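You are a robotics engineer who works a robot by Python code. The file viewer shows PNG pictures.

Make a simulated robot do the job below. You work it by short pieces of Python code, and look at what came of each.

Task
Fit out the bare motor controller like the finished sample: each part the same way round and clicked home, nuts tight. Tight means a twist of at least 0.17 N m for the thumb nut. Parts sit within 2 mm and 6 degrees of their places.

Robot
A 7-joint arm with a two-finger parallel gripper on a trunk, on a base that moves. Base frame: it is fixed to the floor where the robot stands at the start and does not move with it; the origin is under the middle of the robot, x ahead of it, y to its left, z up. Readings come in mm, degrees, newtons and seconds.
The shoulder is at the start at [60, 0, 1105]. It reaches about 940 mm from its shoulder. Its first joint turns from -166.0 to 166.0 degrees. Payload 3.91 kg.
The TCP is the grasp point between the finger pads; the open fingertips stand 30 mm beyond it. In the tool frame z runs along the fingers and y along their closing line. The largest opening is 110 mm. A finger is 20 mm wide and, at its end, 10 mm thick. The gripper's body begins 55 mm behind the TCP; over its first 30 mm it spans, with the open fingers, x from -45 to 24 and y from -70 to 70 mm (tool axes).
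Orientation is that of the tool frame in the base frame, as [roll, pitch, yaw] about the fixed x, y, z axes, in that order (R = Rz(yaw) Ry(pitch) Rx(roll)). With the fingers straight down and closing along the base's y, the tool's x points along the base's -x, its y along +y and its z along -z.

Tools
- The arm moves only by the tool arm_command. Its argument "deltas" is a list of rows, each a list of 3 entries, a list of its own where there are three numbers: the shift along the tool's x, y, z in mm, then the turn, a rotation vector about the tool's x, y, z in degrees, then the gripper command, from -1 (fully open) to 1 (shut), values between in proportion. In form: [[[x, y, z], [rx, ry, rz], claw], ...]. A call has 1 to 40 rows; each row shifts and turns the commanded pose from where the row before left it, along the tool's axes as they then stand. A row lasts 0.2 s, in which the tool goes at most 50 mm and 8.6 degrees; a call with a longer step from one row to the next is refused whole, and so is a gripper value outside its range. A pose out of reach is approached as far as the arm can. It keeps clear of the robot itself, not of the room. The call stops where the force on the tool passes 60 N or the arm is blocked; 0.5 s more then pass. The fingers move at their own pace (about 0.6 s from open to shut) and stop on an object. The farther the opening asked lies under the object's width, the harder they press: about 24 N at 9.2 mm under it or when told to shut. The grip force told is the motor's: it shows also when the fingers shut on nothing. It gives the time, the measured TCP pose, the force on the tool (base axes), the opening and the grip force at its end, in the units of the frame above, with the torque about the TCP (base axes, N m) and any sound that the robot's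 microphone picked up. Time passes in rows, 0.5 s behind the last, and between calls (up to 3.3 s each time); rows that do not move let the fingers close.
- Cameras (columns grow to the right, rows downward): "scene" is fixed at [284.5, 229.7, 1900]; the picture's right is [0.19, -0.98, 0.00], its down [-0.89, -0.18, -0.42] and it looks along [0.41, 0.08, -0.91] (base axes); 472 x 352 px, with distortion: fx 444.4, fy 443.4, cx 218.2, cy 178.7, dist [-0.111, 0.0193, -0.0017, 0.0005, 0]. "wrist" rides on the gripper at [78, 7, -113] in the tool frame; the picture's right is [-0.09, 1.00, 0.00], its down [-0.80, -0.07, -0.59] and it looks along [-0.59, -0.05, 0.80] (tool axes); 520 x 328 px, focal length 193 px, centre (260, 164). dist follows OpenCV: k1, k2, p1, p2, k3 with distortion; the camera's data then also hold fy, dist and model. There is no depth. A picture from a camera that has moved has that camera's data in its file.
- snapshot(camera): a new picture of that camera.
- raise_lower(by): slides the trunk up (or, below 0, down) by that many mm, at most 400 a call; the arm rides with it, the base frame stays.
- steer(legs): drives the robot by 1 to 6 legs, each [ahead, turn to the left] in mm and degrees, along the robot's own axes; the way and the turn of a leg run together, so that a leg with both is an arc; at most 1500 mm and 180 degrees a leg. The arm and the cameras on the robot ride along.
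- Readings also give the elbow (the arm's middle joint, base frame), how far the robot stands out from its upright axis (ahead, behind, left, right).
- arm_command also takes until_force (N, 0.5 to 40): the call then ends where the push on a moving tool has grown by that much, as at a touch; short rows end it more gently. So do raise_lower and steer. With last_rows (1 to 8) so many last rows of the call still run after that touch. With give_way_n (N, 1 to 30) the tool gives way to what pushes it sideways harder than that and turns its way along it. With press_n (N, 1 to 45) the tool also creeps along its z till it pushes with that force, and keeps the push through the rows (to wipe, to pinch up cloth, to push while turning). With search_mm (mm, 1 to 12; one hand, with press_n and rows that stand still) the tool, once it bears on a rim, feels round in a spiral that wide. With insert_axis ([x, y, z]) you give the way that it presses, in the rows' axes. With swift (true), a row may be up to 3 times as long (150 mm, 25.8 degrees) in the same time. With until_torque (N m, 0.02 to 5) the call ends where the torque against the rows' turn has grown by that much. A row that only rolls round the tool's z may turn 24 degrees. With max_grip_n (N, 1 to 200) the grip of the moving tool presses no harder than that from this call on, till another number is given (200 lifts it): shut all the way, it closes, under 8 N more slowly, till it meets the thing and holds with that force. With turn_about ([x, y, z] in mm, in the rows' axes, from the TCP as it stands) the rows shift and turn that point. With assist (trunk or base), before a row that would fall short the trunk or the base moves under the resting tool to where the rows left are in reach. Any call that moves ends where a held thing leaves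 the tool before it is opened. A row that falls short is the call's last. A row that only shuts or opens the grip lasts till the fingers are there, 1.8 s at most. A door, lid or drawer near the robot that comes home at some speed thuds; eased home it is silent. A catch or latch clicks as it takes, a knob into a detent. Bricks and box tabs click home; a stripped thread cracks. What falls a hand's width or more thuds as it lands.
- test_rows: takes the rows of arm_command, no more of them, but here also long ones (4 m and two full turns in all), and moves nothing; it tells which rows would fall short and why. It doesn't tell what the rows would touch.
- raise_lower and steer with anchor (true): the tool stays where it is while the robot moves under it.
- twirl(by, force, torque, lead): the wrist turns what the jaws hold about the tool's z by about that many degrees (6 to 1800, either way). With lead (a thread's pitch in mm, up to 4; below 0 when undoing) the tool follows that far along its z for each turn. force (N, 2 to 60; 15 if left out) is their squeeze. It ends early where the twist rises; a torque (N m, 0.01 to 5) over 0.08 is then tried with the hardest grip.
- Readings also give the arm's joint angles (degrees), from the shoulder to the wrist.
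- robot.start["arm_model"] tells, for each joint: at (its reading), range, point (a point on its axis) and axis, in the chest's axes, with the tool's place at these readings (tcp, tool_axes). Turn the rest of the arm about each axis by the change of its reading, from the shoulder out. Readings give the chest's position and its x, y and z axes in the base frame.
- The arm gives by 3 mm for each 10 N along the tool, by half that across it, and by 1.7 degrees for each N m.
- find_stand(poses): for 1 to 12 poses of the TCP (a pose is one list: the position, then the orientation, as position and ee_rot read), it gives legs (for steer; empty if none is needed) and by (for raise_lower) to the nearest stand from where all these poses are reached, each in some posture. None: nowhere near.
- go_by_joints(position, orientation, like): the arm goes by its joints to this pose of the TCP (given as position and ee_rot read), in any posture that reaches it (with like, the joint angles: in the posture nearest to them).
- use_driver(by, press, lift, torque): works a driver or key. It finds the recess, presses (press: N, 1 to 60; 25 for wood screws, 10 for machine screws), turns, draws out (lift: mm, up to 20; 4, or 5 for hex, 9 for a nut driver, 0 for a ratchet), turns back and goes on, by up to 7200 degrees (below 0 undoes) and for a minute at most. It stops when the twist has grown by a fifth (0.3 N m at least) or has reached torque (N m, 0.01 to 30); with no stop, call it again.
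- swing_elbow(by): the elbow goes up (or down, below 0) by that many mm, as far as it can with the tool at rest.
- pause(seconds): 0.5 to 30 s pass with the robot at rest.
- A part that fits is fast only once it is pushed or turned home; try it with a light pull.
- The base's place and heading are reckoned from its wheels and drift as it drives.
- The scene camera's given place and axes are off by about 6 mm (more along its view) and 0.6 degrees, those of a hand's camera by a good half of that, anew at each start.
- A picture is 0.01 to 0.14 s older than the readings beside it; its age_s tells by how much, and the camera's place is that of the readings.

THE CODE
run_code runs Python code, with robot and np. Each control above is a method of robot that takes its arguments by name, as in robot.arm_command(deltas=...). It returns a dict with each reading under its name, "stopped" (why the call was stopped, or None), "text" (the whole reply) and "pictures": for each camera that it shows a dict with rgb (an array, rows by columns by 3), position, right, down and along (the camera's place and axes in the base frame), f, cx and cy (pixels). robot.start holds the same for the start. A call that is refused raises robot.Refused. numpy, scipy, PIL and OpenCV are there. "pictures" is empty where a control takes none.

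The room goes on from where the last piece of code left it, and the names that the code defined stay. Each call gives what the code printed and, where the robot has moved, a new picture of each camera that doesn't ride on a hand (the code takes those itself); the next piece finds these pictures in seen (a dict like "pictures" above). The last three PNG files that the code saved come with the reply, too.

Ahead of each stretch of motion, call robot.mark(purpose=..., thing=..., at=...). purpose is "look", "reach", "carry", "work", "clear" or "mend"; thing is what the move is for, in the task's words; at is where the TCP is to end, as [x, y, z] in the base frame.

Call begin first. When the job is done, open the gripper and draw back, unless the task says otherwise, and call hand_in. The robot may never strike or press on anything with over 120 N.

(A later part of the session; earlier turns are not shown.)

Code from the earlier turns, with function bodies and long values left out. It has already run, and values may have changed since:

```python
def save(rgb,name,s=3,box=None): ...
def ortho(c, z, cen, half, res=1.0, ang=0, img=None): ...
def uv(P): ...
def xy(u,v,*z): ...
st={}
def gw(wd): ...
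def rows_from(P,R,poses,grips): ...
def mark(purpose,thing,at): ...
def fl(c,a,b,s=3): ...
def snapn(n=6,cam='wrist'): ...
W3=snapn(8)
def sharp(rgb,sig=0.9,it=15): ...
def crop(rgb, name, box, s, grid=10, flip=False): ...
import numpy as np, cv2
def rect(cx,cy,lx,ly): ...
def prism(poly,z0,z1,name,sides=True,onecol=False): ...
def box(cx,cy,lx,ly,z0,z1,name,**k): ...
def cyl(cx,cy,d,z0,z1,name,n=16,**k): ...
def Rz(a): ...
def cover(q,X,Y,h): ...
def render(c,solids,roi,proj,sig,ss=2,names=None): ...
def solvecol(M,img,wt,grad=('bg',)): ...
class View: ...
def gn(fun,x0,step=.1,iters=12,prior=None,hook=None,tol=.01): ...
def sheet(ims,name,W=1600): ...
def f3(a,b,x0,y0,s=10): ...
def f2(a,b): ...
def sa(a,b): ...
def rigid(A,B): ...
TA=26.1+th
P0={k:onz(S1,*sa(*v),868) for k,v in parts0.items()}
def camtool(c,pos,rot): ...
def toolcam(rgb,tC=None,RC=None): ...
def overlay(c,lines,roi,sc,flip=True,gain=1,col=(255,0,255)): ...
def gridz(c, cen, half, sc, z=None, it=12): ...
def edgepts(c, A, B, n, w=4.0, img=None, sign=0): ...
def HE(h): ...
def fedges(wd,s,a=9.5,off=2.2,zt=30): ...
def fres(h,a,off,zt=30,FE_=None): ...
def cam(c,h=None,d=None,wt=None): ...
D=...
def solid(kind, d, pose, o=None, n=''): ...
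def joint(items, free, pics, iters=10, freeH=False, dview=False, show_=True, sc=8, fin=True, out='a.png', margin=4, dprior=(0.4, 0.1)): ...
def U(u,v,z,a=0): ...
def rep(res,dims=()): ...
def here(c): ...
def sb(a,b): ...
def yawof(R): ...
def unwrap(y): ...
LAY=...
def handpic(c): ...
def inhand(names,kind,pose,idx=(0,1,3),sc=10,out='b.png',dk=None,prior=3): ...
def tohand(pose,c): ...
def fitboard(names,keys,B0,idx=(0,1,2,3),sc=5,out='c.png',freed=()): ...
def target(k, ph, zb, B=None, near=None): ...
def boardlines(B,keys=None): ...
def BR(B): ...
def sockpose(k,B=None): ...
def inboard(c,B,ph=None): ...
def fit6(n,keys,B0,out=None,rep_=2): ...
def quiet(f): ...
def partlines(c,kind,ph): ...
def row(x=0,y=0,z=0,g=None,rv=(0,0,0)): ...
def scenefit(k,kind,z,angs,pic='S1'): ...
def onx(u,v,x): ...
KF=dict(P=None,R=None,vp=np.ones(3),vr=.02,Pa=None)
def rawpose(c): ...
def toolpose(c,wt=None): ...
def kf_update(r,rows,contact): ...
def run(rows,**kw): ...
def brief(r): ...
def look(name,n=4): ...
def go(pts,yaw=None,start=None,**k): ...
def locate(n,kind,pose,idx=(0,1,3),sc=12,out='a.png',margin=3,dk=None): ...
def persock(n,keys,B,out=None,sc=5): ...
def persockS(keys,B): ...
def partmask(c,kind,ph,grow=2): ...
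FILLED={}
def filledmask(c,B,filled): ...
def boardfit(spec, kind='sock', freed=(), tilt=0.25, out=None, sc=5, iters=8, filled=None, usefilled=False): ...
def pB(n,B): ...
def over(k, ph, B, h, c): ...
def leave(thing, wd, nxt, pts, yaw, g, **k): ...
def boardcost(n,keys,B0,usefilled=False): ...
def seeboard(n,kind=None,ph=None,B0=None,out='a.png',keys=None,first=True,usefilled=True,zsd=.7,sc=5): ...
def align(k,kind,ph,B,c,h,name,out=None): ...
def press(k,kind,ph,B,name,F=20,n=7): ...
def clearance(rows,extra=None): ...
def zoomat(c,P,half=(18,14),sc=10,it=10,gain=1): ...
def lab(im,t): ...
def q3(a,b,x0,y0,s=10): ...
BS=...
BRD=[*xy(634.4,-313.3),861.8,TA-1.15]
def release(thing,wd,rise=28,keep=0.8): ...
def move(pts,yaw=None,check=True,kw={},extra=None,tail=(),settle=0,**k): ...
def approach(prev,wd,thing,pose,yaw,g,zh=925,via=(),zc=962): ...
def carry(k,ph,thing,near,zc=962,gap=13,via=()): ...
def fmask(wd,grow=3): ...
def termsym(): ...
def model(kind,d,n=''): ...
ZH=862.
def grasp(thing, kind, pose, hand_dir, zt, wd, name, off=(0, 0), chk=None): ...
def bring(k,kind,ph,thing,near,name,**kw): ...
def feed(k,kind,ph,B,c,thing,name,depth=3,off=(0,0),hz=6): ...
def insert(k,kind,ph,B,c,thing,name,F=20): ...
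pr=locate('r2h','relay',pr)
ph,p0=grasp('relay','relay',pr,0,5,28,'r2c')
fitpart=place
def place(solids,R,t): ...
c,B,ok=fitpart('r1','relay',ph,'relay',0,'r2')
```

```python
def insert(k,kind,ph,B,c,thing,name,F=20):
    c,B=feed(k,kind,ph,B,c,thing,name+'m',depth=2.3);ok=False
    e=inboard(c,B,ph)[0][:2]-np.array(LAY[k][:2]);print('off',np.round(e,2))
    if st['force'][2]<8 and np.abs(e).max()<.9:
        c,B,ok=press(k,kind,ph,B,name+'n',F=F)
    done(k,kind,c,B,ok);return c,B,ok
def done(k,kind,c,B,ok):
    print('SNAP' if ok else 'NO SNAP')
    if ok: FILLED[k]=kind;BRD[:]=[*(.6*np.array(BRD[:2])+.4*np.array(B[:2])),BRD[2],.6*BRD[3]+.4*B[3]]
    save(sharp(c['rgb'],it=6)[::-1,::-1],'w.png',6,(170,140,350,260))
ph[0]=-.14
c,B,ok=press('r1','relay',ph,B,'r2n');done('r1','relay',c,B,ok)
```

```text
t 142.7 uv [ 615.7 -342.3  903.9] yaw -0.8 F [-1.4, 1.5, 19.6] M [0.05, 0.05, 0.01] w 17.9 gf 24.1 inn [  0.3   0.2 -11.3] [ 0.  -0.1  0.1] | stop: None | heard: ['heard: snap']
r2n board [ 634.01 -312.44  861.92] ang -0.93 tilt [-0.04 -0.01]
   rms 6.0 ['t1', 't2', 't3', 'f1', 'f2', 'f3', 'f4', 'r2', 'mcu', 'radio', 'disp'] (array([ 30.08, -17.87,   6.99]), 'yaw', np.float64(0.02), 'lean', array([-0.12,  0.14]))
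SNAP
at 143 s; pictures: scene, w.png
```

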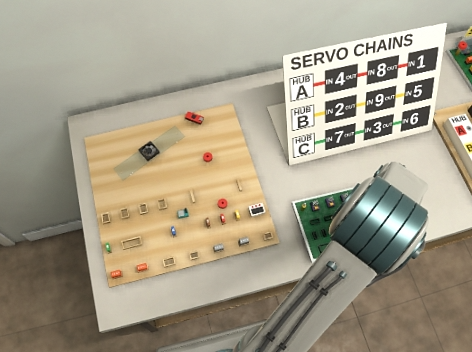

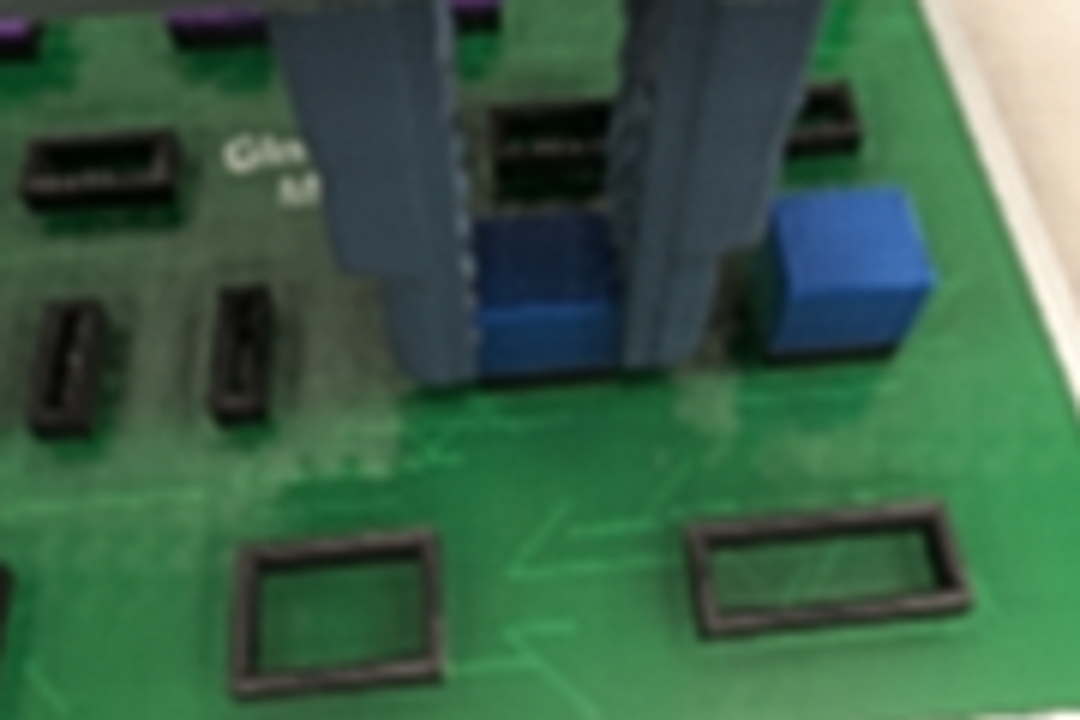

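```python
ZH=861.4
pf=[*P0['fy'][:2],ZH,TA]
r=approach('relay',26,'yellow 20 A fuse',pf,0,22,zh=922)
c=look('f1h',10);save(c['rgb'][::-1,::-1],'w.png',4,(70,120,450,328))
pf=locate('f1h','fuse',pf,out='tmp.png')
def fusetop(c,pose,it=25):
    cc=cam(c);im=ortho(cc,pose[2]+D['fuse']['t'],pose[:2],(11,5),.04,pose[3]+90,img=sharp(c['rgb'],.95,it)).astype(float)
    g=im.min(2) ; m=g[60:190,150:400];g=np.clip((g-np.percentile(m,3))/(np.percentile(m,99.5)-np.percentile(m,3))*255,0,255)
    return np.concatenate([im,np.stack([g]*3,2)],0).astype(np.uint8)
def samplefuse(k): s=sockpose(k,BS);s[2]+=6;return lab(fusetop(W3,s),'sample '+k)
sheet([samplefuse('f1'),lab(fusetop(c,pf),'mat'),samplefuse('f2'),lab(fusetop(c,[*xy(716,-25.2),ZH,TA]),'mat red')],'a.png',1120)
```

```text
t 143.6 uv [ 615.4 -342.3  903.7] yaw -0.8 F [0.3, -0.2, -0.1] M [0.02, 0.0, -0.03] w 26.0 gf 0.1 inn [-1.3  0.1  0.6] [ 0.1 -0.2  0. ] | stop: None | heard: []
t 146.3 uv [718.  -62.3 921.8] yaw 0.0 F [0.0, -0.2, 1.0] M [0.03, 0.01, 0.01] w 21.9 gf 0.0 inn [ 0.8  0.5 -0.2] [ 0.1  0.3 -0. ] | stop: None | heard: []
located fuse [715.2 -62.  861.4] ang -0.0 sd [0.16, 0.07, 0.4] rms 8.1
at 146 s; pictures: scene, w.png, tmp.png, a.png
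```

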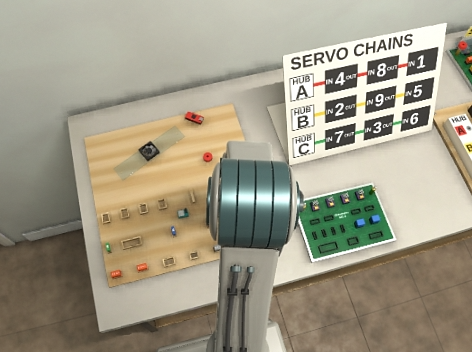

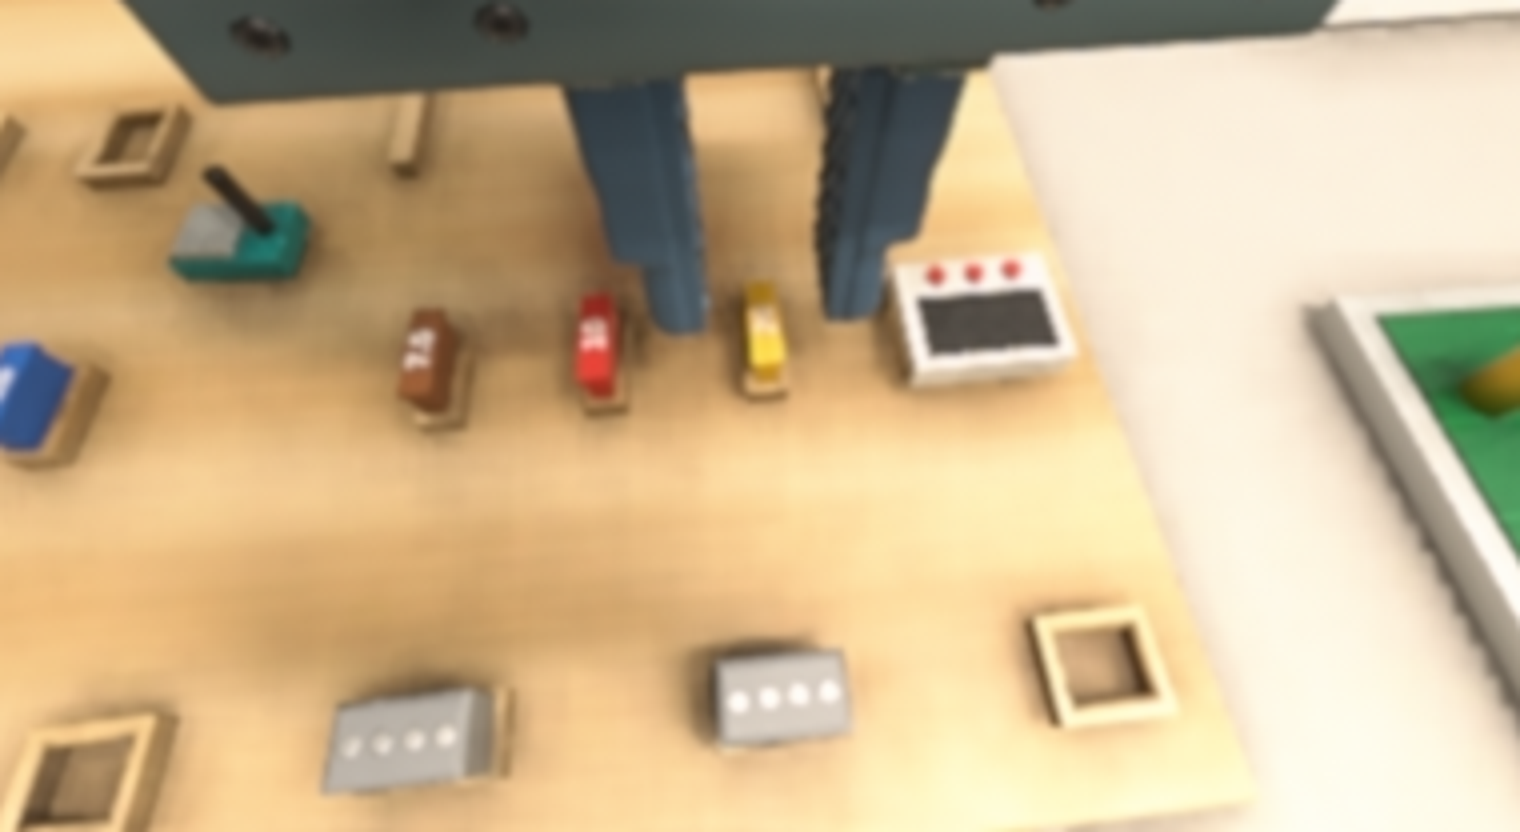

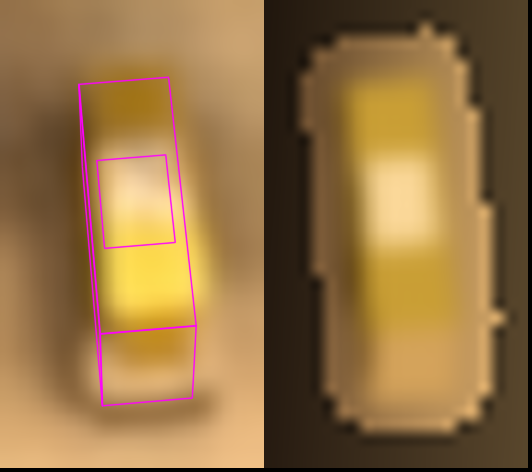

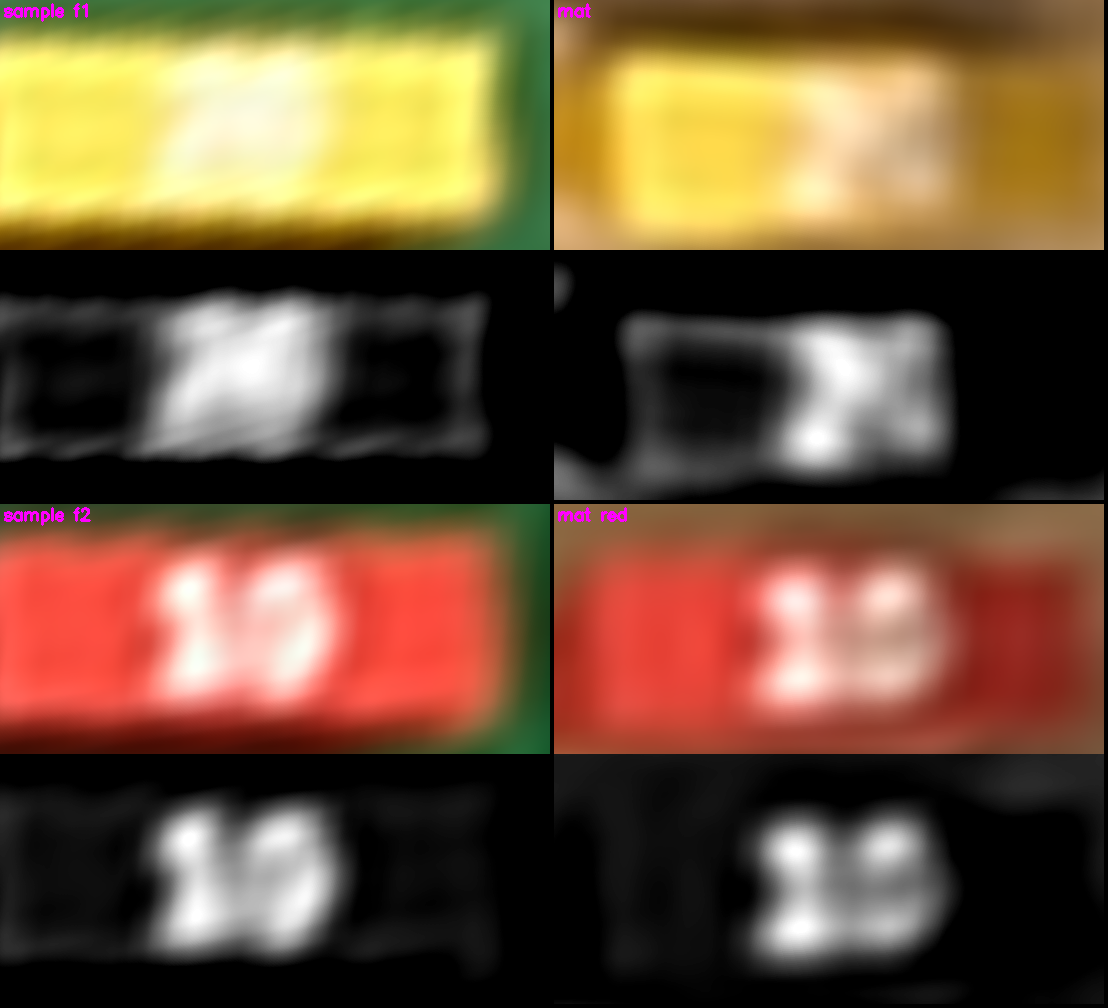

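```python
_model3=model
HOLD=dict(fuse=(8.4,20.4),term=(24.4,12.4),relay=(20.4,16.4),disp=(34.4,14.4))
def model(kind,d,n=''):
    if kind.endswith('H'): return [box(0,0,*HOLD[kind[:-1]],-6.5,0,'hold')]+_model3(kind[:-1],d,n)
    return _model3(kind,d,n)
View.__init__.__defaults__=(4,1.0,None,None,('bg','bt'))
pf=locate('f1h','fuseH',[*xy(716.4,-62),ZH,TA],dk='fuse',out='a.png')
print(uv(locate('f1h','fuseH',[*xy(716.4,-25),ZH,TA],dk='fuse',out='c.png')[:2]))
def grasp(thing,kind,pose,hand_dir,zt,wd,name,off=(0,0),holder=True):
    yw=unwrap(pose[3]-hand_dir);T=np.array([pose[0],pose[1],pose[2]+zt+30])+Rz(pose[3]-90)@np.array([*off,0])
    mark('reach',thing,T)
    r=move([T+[0,0,min(14,(KF['P'][2]-T[2])*.45)],T],yw,g=gw(wd),vmax=16,rspan=(0,.55),blend=8,tail=[row(g=gw(wd)),row(g=1)])
    c=look(name,5);p0=tohand(pose,c);o=-(Rz(hand_dir-90)@np.array([*off,0]))
    ph=[p0[0],o[1],p0[2],hand_dir];print('predicted in hand',np.round(p0,2))
    q=inhand([name],kind+('H' if holder else ''),ph,idx=(0,),out='b.png',sc=10,dk=kind);return list(q),p0
if abs(uv(pf[:2])[0]-716.4)<1.2: ph,p0=grasp('yellow 20 A fuse','fuse',pf,0,5,17,'f1c')
```

```text
located fuseH [716.4 -61.8 861.4] ang 3.0 sd [0.13, 0.08, 0.49] rms 7.5
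located fuseH [716.5 -25.7 861.4] ang -0.6 sd [0.09, 0.08, 0.9] rms 6.9
[716.5 -25.7]
t 147.6 uv [716.1 -61.8 896.5] yaw 3.1 F [-0.1, -1.0, 0.1] M [0.02, 0.03, 0.01] w 6.0 gf 24.1 inn [-0.8 -0.3  0.1] [ 0.2 -0.  -0.1] | stop: None | heard: []
predicted in hand [ 3.700e-01 -1.000e-02 -3.506e+01 -5.000e-02]
in hand ['f1c'] [ -0.43  -0.   -35.06   0.  ] [0.12] 6.2
at 148 s; pictures: scene, a.png, c.png, b.png
```

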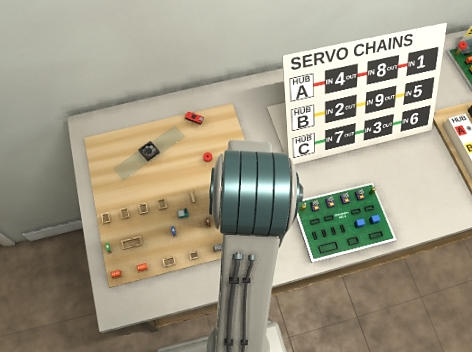

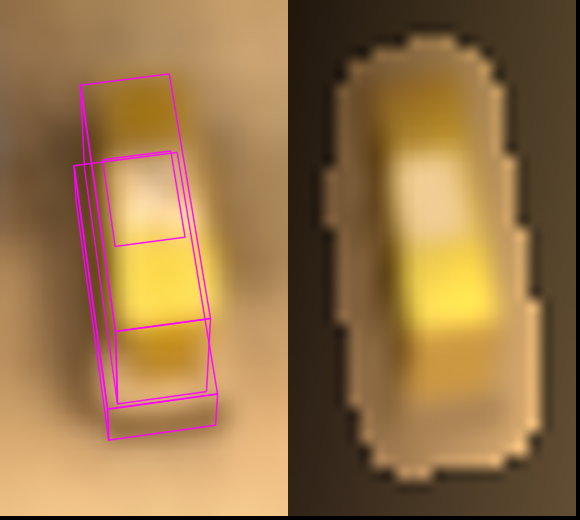

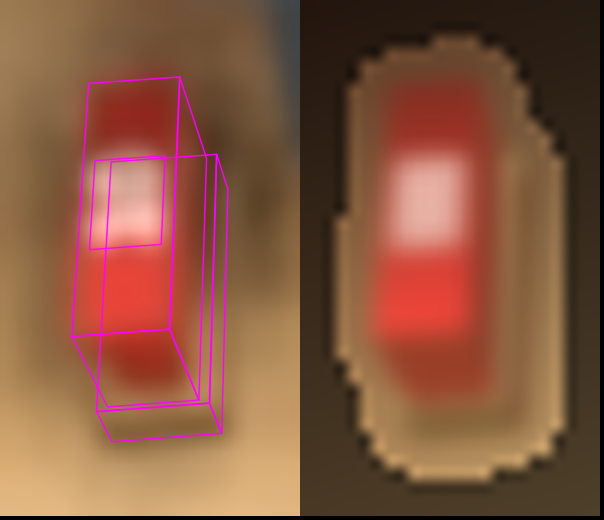

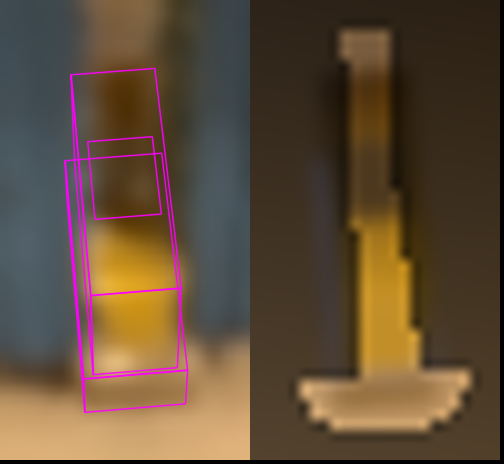

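```python
D['fuse'].update(lx=6.3,ly=18.8,t=13.4)
ph=[0.4,0,-35.0,0]
c,B,q=bring('f1','fuse',ph,'yellow 20 A fuse',0,'f1b')
```

```text
t 150.1 uv [ 617.5 -228.9  915.3] yaw -1.0 F [-0.4, 0.4, 0.2] M [0.02, 0.0, -0.04] w 6.0 gf 24.1 inn [ 0.5 -0.5 -0.9] [-0.2 -0.  -0.1] | stop: None | heard: []
f1b board [ 634.17 -313.79  862.24] ang -1.22 tilt [ 0.1  -0.04]
   rms 5.4 ['d2', 'd3', 'd4', 't2', 't3', 't4', 'f1', 'f2', 'f3', 'f4', 'r1', 'r2', 'mcu', 'radio', 'disp'] (array([-84.55, -18.07,  18.13]), 'yaw', np.float64(0.26), 'lean', array([-0.12, -0.08]))
in hand ['f1b'] [  0.71   0.   -35.     0.  ] [0.09] 5.1
at 150 s; pictures: scene, w.png, a.png, b.png
```

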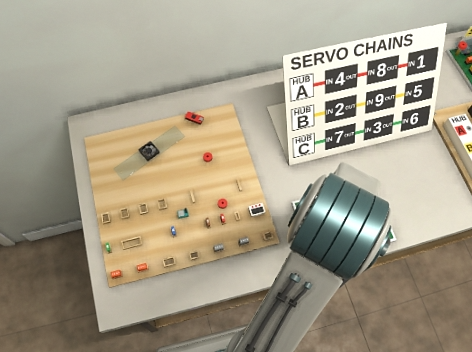

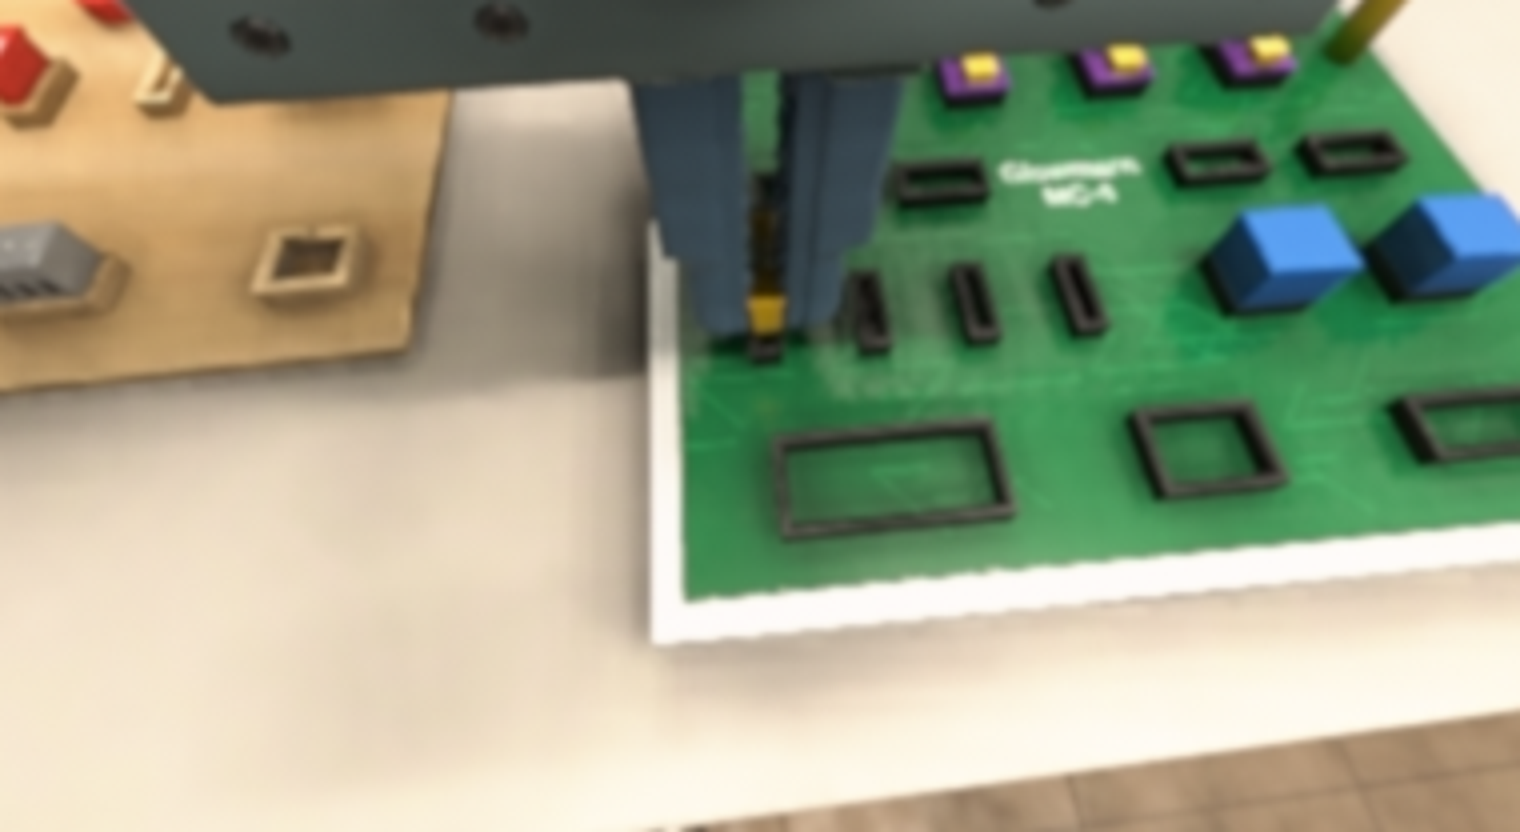

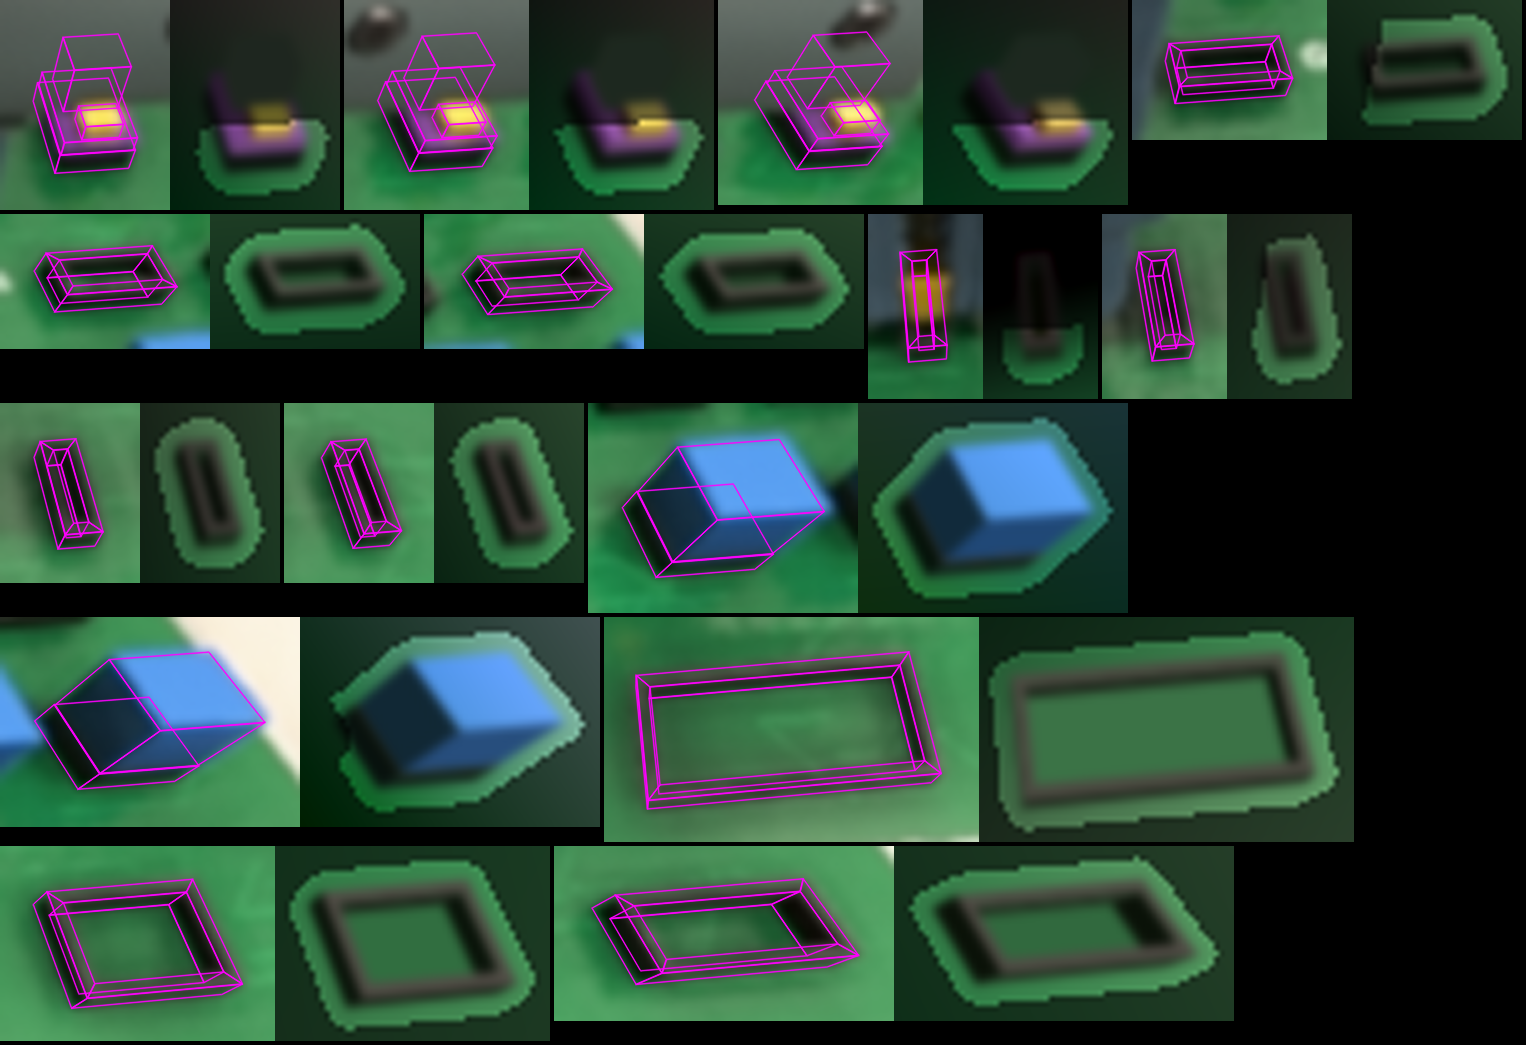

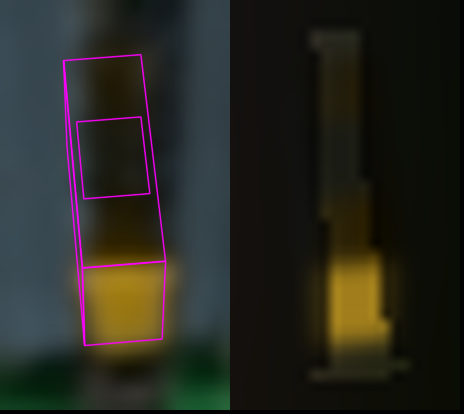

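```python
ph[0]=.6
c,B,ok=insert('f1','fuse',ph,B,c,'yellow 20 A fuse','f1',F=18)
```

```text
shift [ 0.1  -0.58  8.43] -0.26
t 151.3 uv [ 617.6 -229.   908.4] yaw -1.2 F [-1.4, 0.7, 4.3] M [0.03, 0.03, -0.01] w 6.0 gf 24.1 inn [ 0.5  1.  -1. ] [-0.1 -0.1  0.1] | stop: None | heard: []
f1m board [ 634.48 -312.77  861.73] ang -1.05 tilt [0.09 0.09]
   rms 5.5 ['t2', 't3', 't4', 'f2', 'f3', 'f4', 'r1', 'r2', 'mcu', 'radio', 'disp'] (array([-83.58, -17.79,  11.6 ]), 'yaw', np.float64(-0.24), 'lean', array([-0.14, -0.02]))
off [0.42 0.21]
t 152.8 uv [ 617.6 -228.6  902.2] yaw -1.2 F [-0.9, 1.5, 19.8] M [0.02, 0.06, -0.01] w 6.0 gf 23.6 inn [ -0.3   0.5 -13.3] [-0.  -0.1  0.1] | stop: None | heard: ['heard: snap']
f1n board [ 634.36 -312.7   861.48] ang -1.09 tilt [0.13 0.03]
   rms 5.6 ['t2', 't3', 't4', 'f2', 'f3', 'f4', 'r1', 'r2', 'mcu', 'radio', 'disp'] (array([-83.8 , -17.65,   5.75]), 'yaw', np.float64(-0.24), 'lean', array([-0.08, -0.04]))
SNAP
at 153 s; pictures: scene, w.png
```

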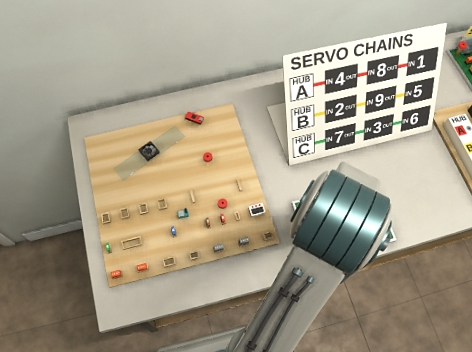

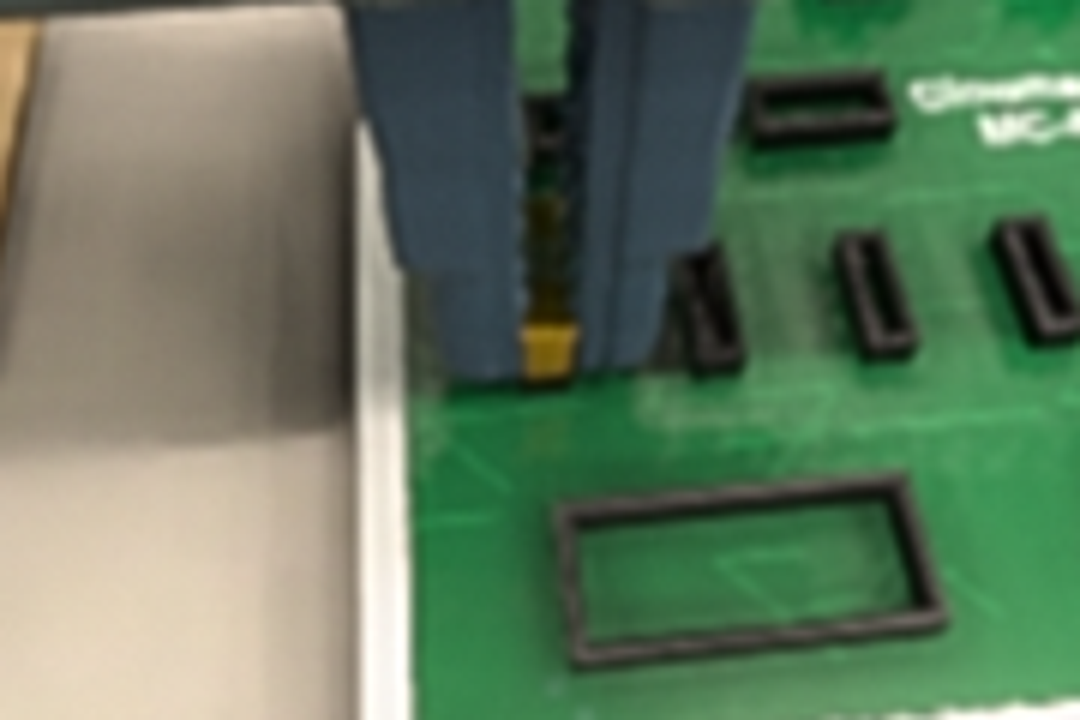

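```python
def getfuse(prev,wd,thing,v,name,sk):
    pf=[*xy(716.3,v),ZH,TA]
    r=approach(prev,wd,thing,pf,0,22,zh=922,zc=955)
    c=look(name+'h',8);save(c['rgb'][::-1,::-1],'w.png',3,(70,120,450,328))
    pf=locate(name+'h','fuseH',pf,dk='fuse',out='a.png');pf[3]=TA+.3*(pf[3]-TA)
    sheet([samplefuse(sk),lab(fusetop(c,pf),'mat')],'c.png',1120)
    return pf
pf=getfuse('yellow 20 A fuse',13,'red 10 A fuse',-25.6,'f2','f2')
ph,p0=grasp('red 10 A fuse','fuse',pf,0,5,17,'f2c')
```

```text
t 153.7 uv [ 617.6 -228.7  903.1] yaw -1.2 F [0.1, 0.0, -0.3] M [-0.02, -0.01, 0.02] w 12.8 gf 0.2 inn [-0.4  0.3  2.9] [-0.1  0.   0.1] | stop: None | heard: []
t 155.9 uv [716.3 -24.8 922.3] yaw -0.2 F [-0.3, 0.7, 0.6] M [0.01, -0.01, -0.01] w 22.0 gf 0.0 inn [-0.6  1.2  0.5] [0.1 0.  0.4] | stop: None | heard: []
located fuseH [715.9 -24.9 861.4] ang 2.4 sd [0.11, 0.08, 0.45] rms 7.3
t 157.2 uv [715.9 -25.3 897.1] yaw 0.7 F [0.1, -0.1, -0.9] M [0.05, -0.04, 0.0] w 5.8 gf 23.6 inn [ 0.5 -0.8  1.7] [-0.1  0.   0.1] | stop: None | heard: []
predicted in hand [-3.000e-02  3.700e-01 -3.571e+01  2.000e-02]
in hand ['f2c'] [ -0.07  -0.   -35.71   0.  ] [0.09] 6.0
at 157 s; pictures: scene, a.png, c.png, b.png
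```

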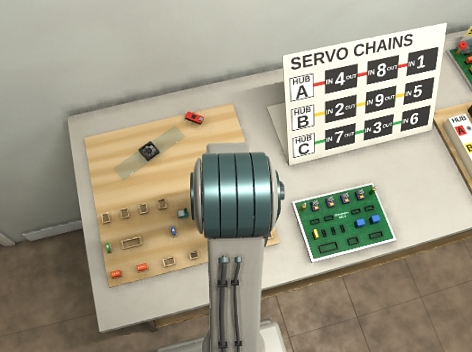

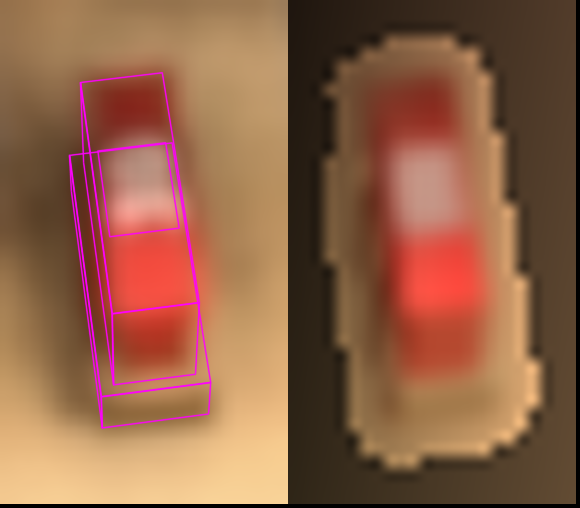

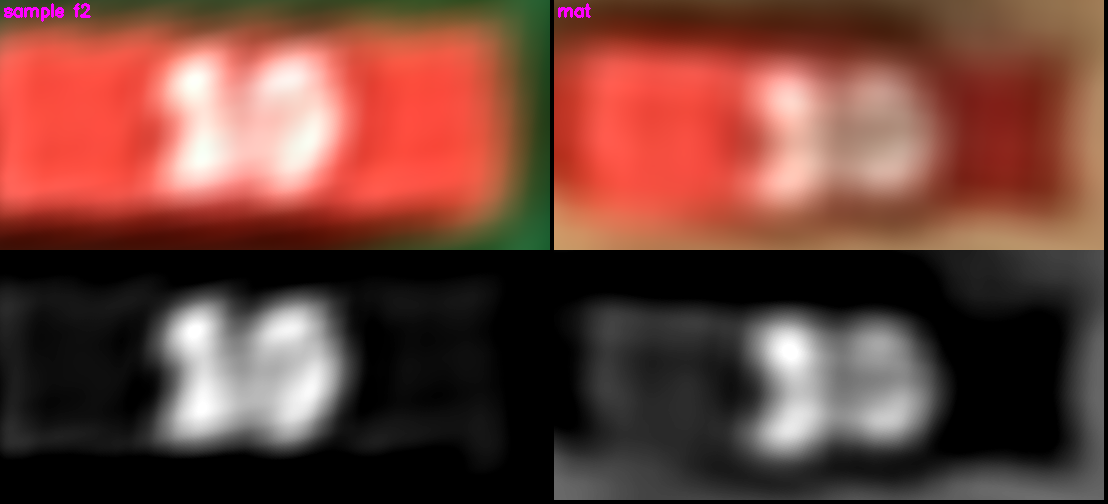

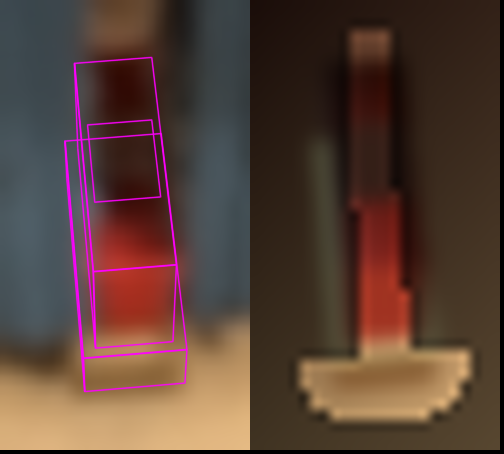

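```python
COMP=np.array([.15,.15,.42])
def fitpart(k,kind,ph,thing,near,name,F=20,**kw):
    c,B,q=bring(k,kind,ph,thing,near,name+'b',**kw)
    d,dy=over(k,ph,B,13,c)
    assert abs(q[0]-ph[0])<1.4 and np.abs(d).max()<3.5 and abs(dy)<1.5 and abs(B[2]-BRD[2])<2,(q,d,dy)
    ph[0]=.65*ph[0]+.35*q[0]
    return insert(k,kind,ph,B,c,thing,name,F)
ph=[-.1,0,-35.3,0]
c,B,ok=fitpart('f2','fuse',ph,'red 10 A fuse',0,'f2',F=18,zc=955)
```

```text
t 159.9 uv [ 618.  -252.2  915.4] yaw -1.0 F [0.0, -0.1, 0.0] M [0.01, -0.03, 0.03] w 5.8 gf 24.7 inn [ 0.5  0.8 -1.1] [-0.1 -0.1 -0. ] | stop: None | heard: []
f2b board [ 633.7  -312.28  862.01] ang -1.1 tilt [0.03 0.09]
   rms 5.4 ['d3', 'd4', 't3', 't4', 'f1', 'f2', 'f3', 'f4', 'r1', 'r2', 'mcu', 'radio', 'disp'] (array([-59.85, -16.94,  18.03]), 'yaw', np.float64(0.07), 'lean', array([0.06, 0.  ]))
in hand ['f2b'] [  0.43   0.   -35.3    0.  ] [0.11] 4.5
shift [1.24 0.17 8.33] -0.07
t 161.0 uv [ 617.2 -252.3  908.6] yaw -1.1 F [0.9, 0.6, 3.0] M [0.04, -0.01, -0.01] w 5.8 gf 23.5 inn [ 1.  -0.4  0.6] [ 0.1 -0.1 -0.1] | stop: None | heard: []
f2m board [ 634.41 -312.41  861.31] ang -1.1 tilt [0.1  0.05]
   rms 5.4 ['t3', 't4', 'f1', 'f3', 'f4', 'r1', 'r2', 'mcu', 'radio', 'disp'] (array([-59.79, -18.17,  11.98]), 'yaw', np.float64(0.07), 'lean', array([ 0.07, -0.  ]))
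off [ 0.21 -0.17]
t 162.6 uv [ 617.  -252.1  903.6] yaw -1.1 F [-2.2, 1.6, 20.1] M [0.05, 0.07, 0.0] w 5.8 gf 24.3 inn [  0.3  -0.2 -12.2] [ 0.  -0.1 -0. ] | stop: None | heard: ['heard: snap']
f2n board [ 634.03 -312.25  862.16] ang -1.15 tilt [0.06 0.13]
   rms 5.4 ['t3', 't4', 'f1', 'f3', 'f4', 'r1', 'r2', 'mcu', 'radio', 'disp'] (array([-59.82, -18.06,   6.01]), 'yaw', np.float64(0.1), 'lean', array([0.12, 0.07]))
SNAP
at 163 s; pictures: scene, a.png, b.png, w.png
```

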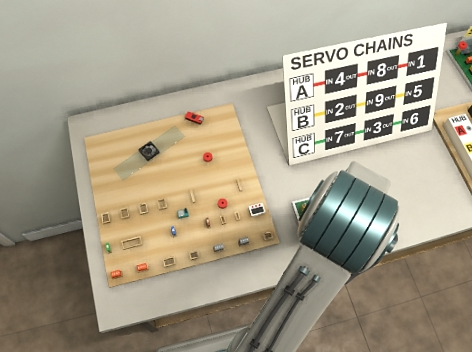

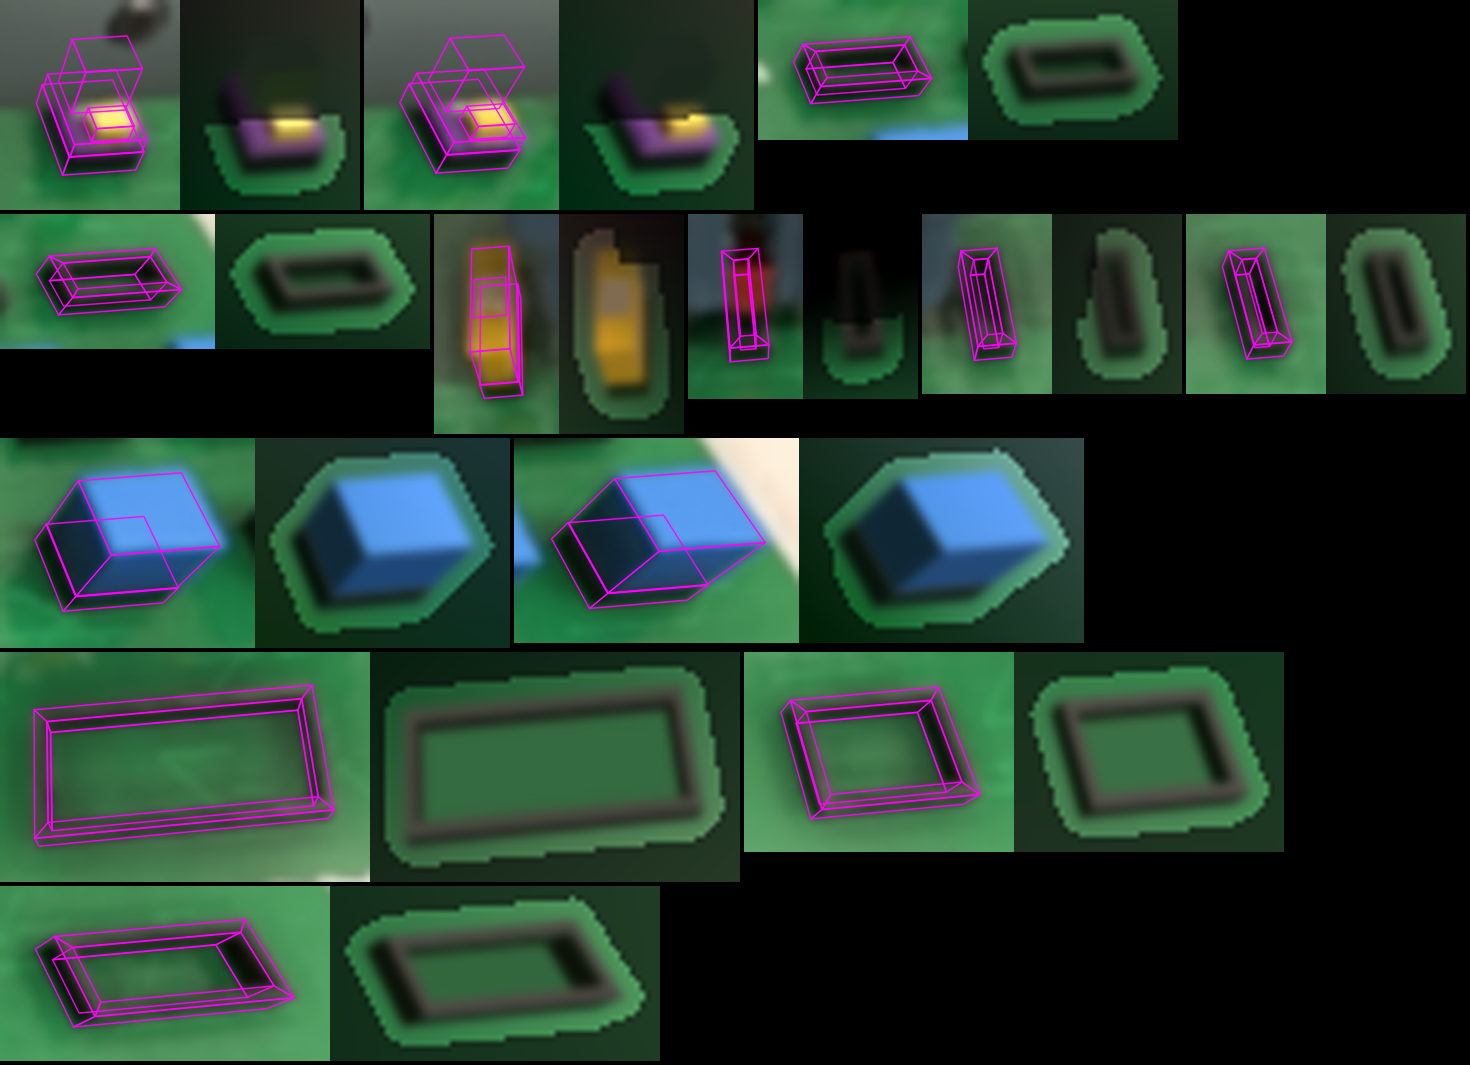

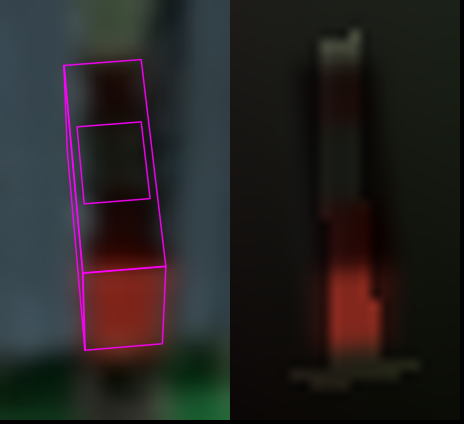

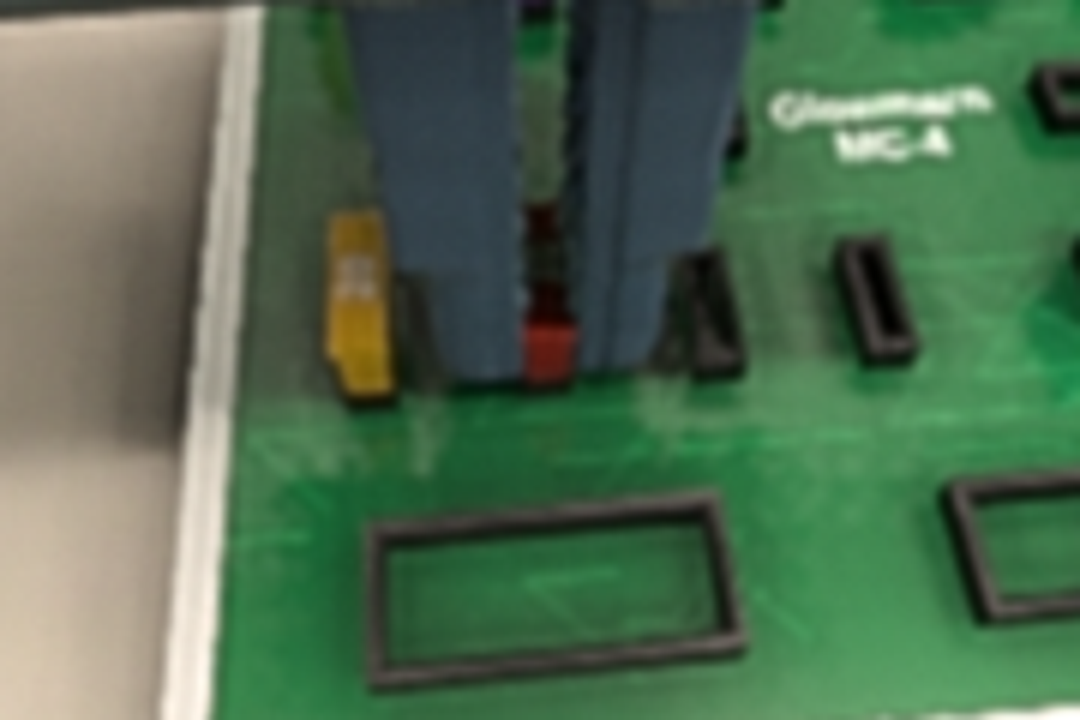

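```python
def leave(thing,wd,nxt,pts,yaw,g,**k):
    rows=release(thing,wd);r=run(rows);brief(r)
    mark('reach',nxt,pts[-1]-[0,0,28]);p_=KF['P'];pts=[np.r_[p_[:2],k.pop('zc',965)]]+pts
    L=np.linalg.norm(np.diff(np.array([p_]+pts),axis=0),axis=1).sum()
    return move(pts,yaw,g=g,gspan=(min(.7,125/L),1),rspan=(min(.3,38/L),.95),blend=[26]+[30]*(len(pts)-2),**k)
pf=getfuse('red 10 A fuse',12,'brown 7.5 A fuse',12.2,'f3','f3')
ph,p0=grasp('brown 7.5 A fuse','fuse',pf,0,5,17,'f3c')
```

```text
t 163.6 uv [ 617.4 -252.3  904.7] yaw -1.1 F [0.1, -0.1, -0.6] M [-0.02, -0.01, 0.02] w 11.8 gf 0.0 inn [0.3 0.5 1.7] [ 0.  -0.  -0.1] | stop: None | heard: []
t 166.0 uv [716.3  13.  922.7] yaw -0.0 F [0.6, 0.0, 0.6] M [-0.02, 0.02, 0.0] w 22.0 gf 0.1 inn [-0.5  1.2  1. ] [0.3 0.3 0.1] | stop: None | heard: []
located fuseH [716.6  13.  861.4] ang 3.9 sd [0.13, 0.1, 0.57] rms 7.6
t 167.5 uv [716.7  12.6 896.3] yaw 1.1 F [0.5, 0.0, -0.1] M [-0.01, -0.01, 0.02] w 5.8 gf 23.8 inn [ 0.8 -0.7 -0.3] [0.1 0.2 0.1] | stop: None | heard: []
predicted in hand [-1.100e-01  4.200e-01 -3.487e+01  2.000e-02]
in hand ['f3c'] [  0.13  -0.   -34.87   0.  ] [0.08] 6.0
at 168 s; pictures: scene, a.png, c.png, b.png
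```

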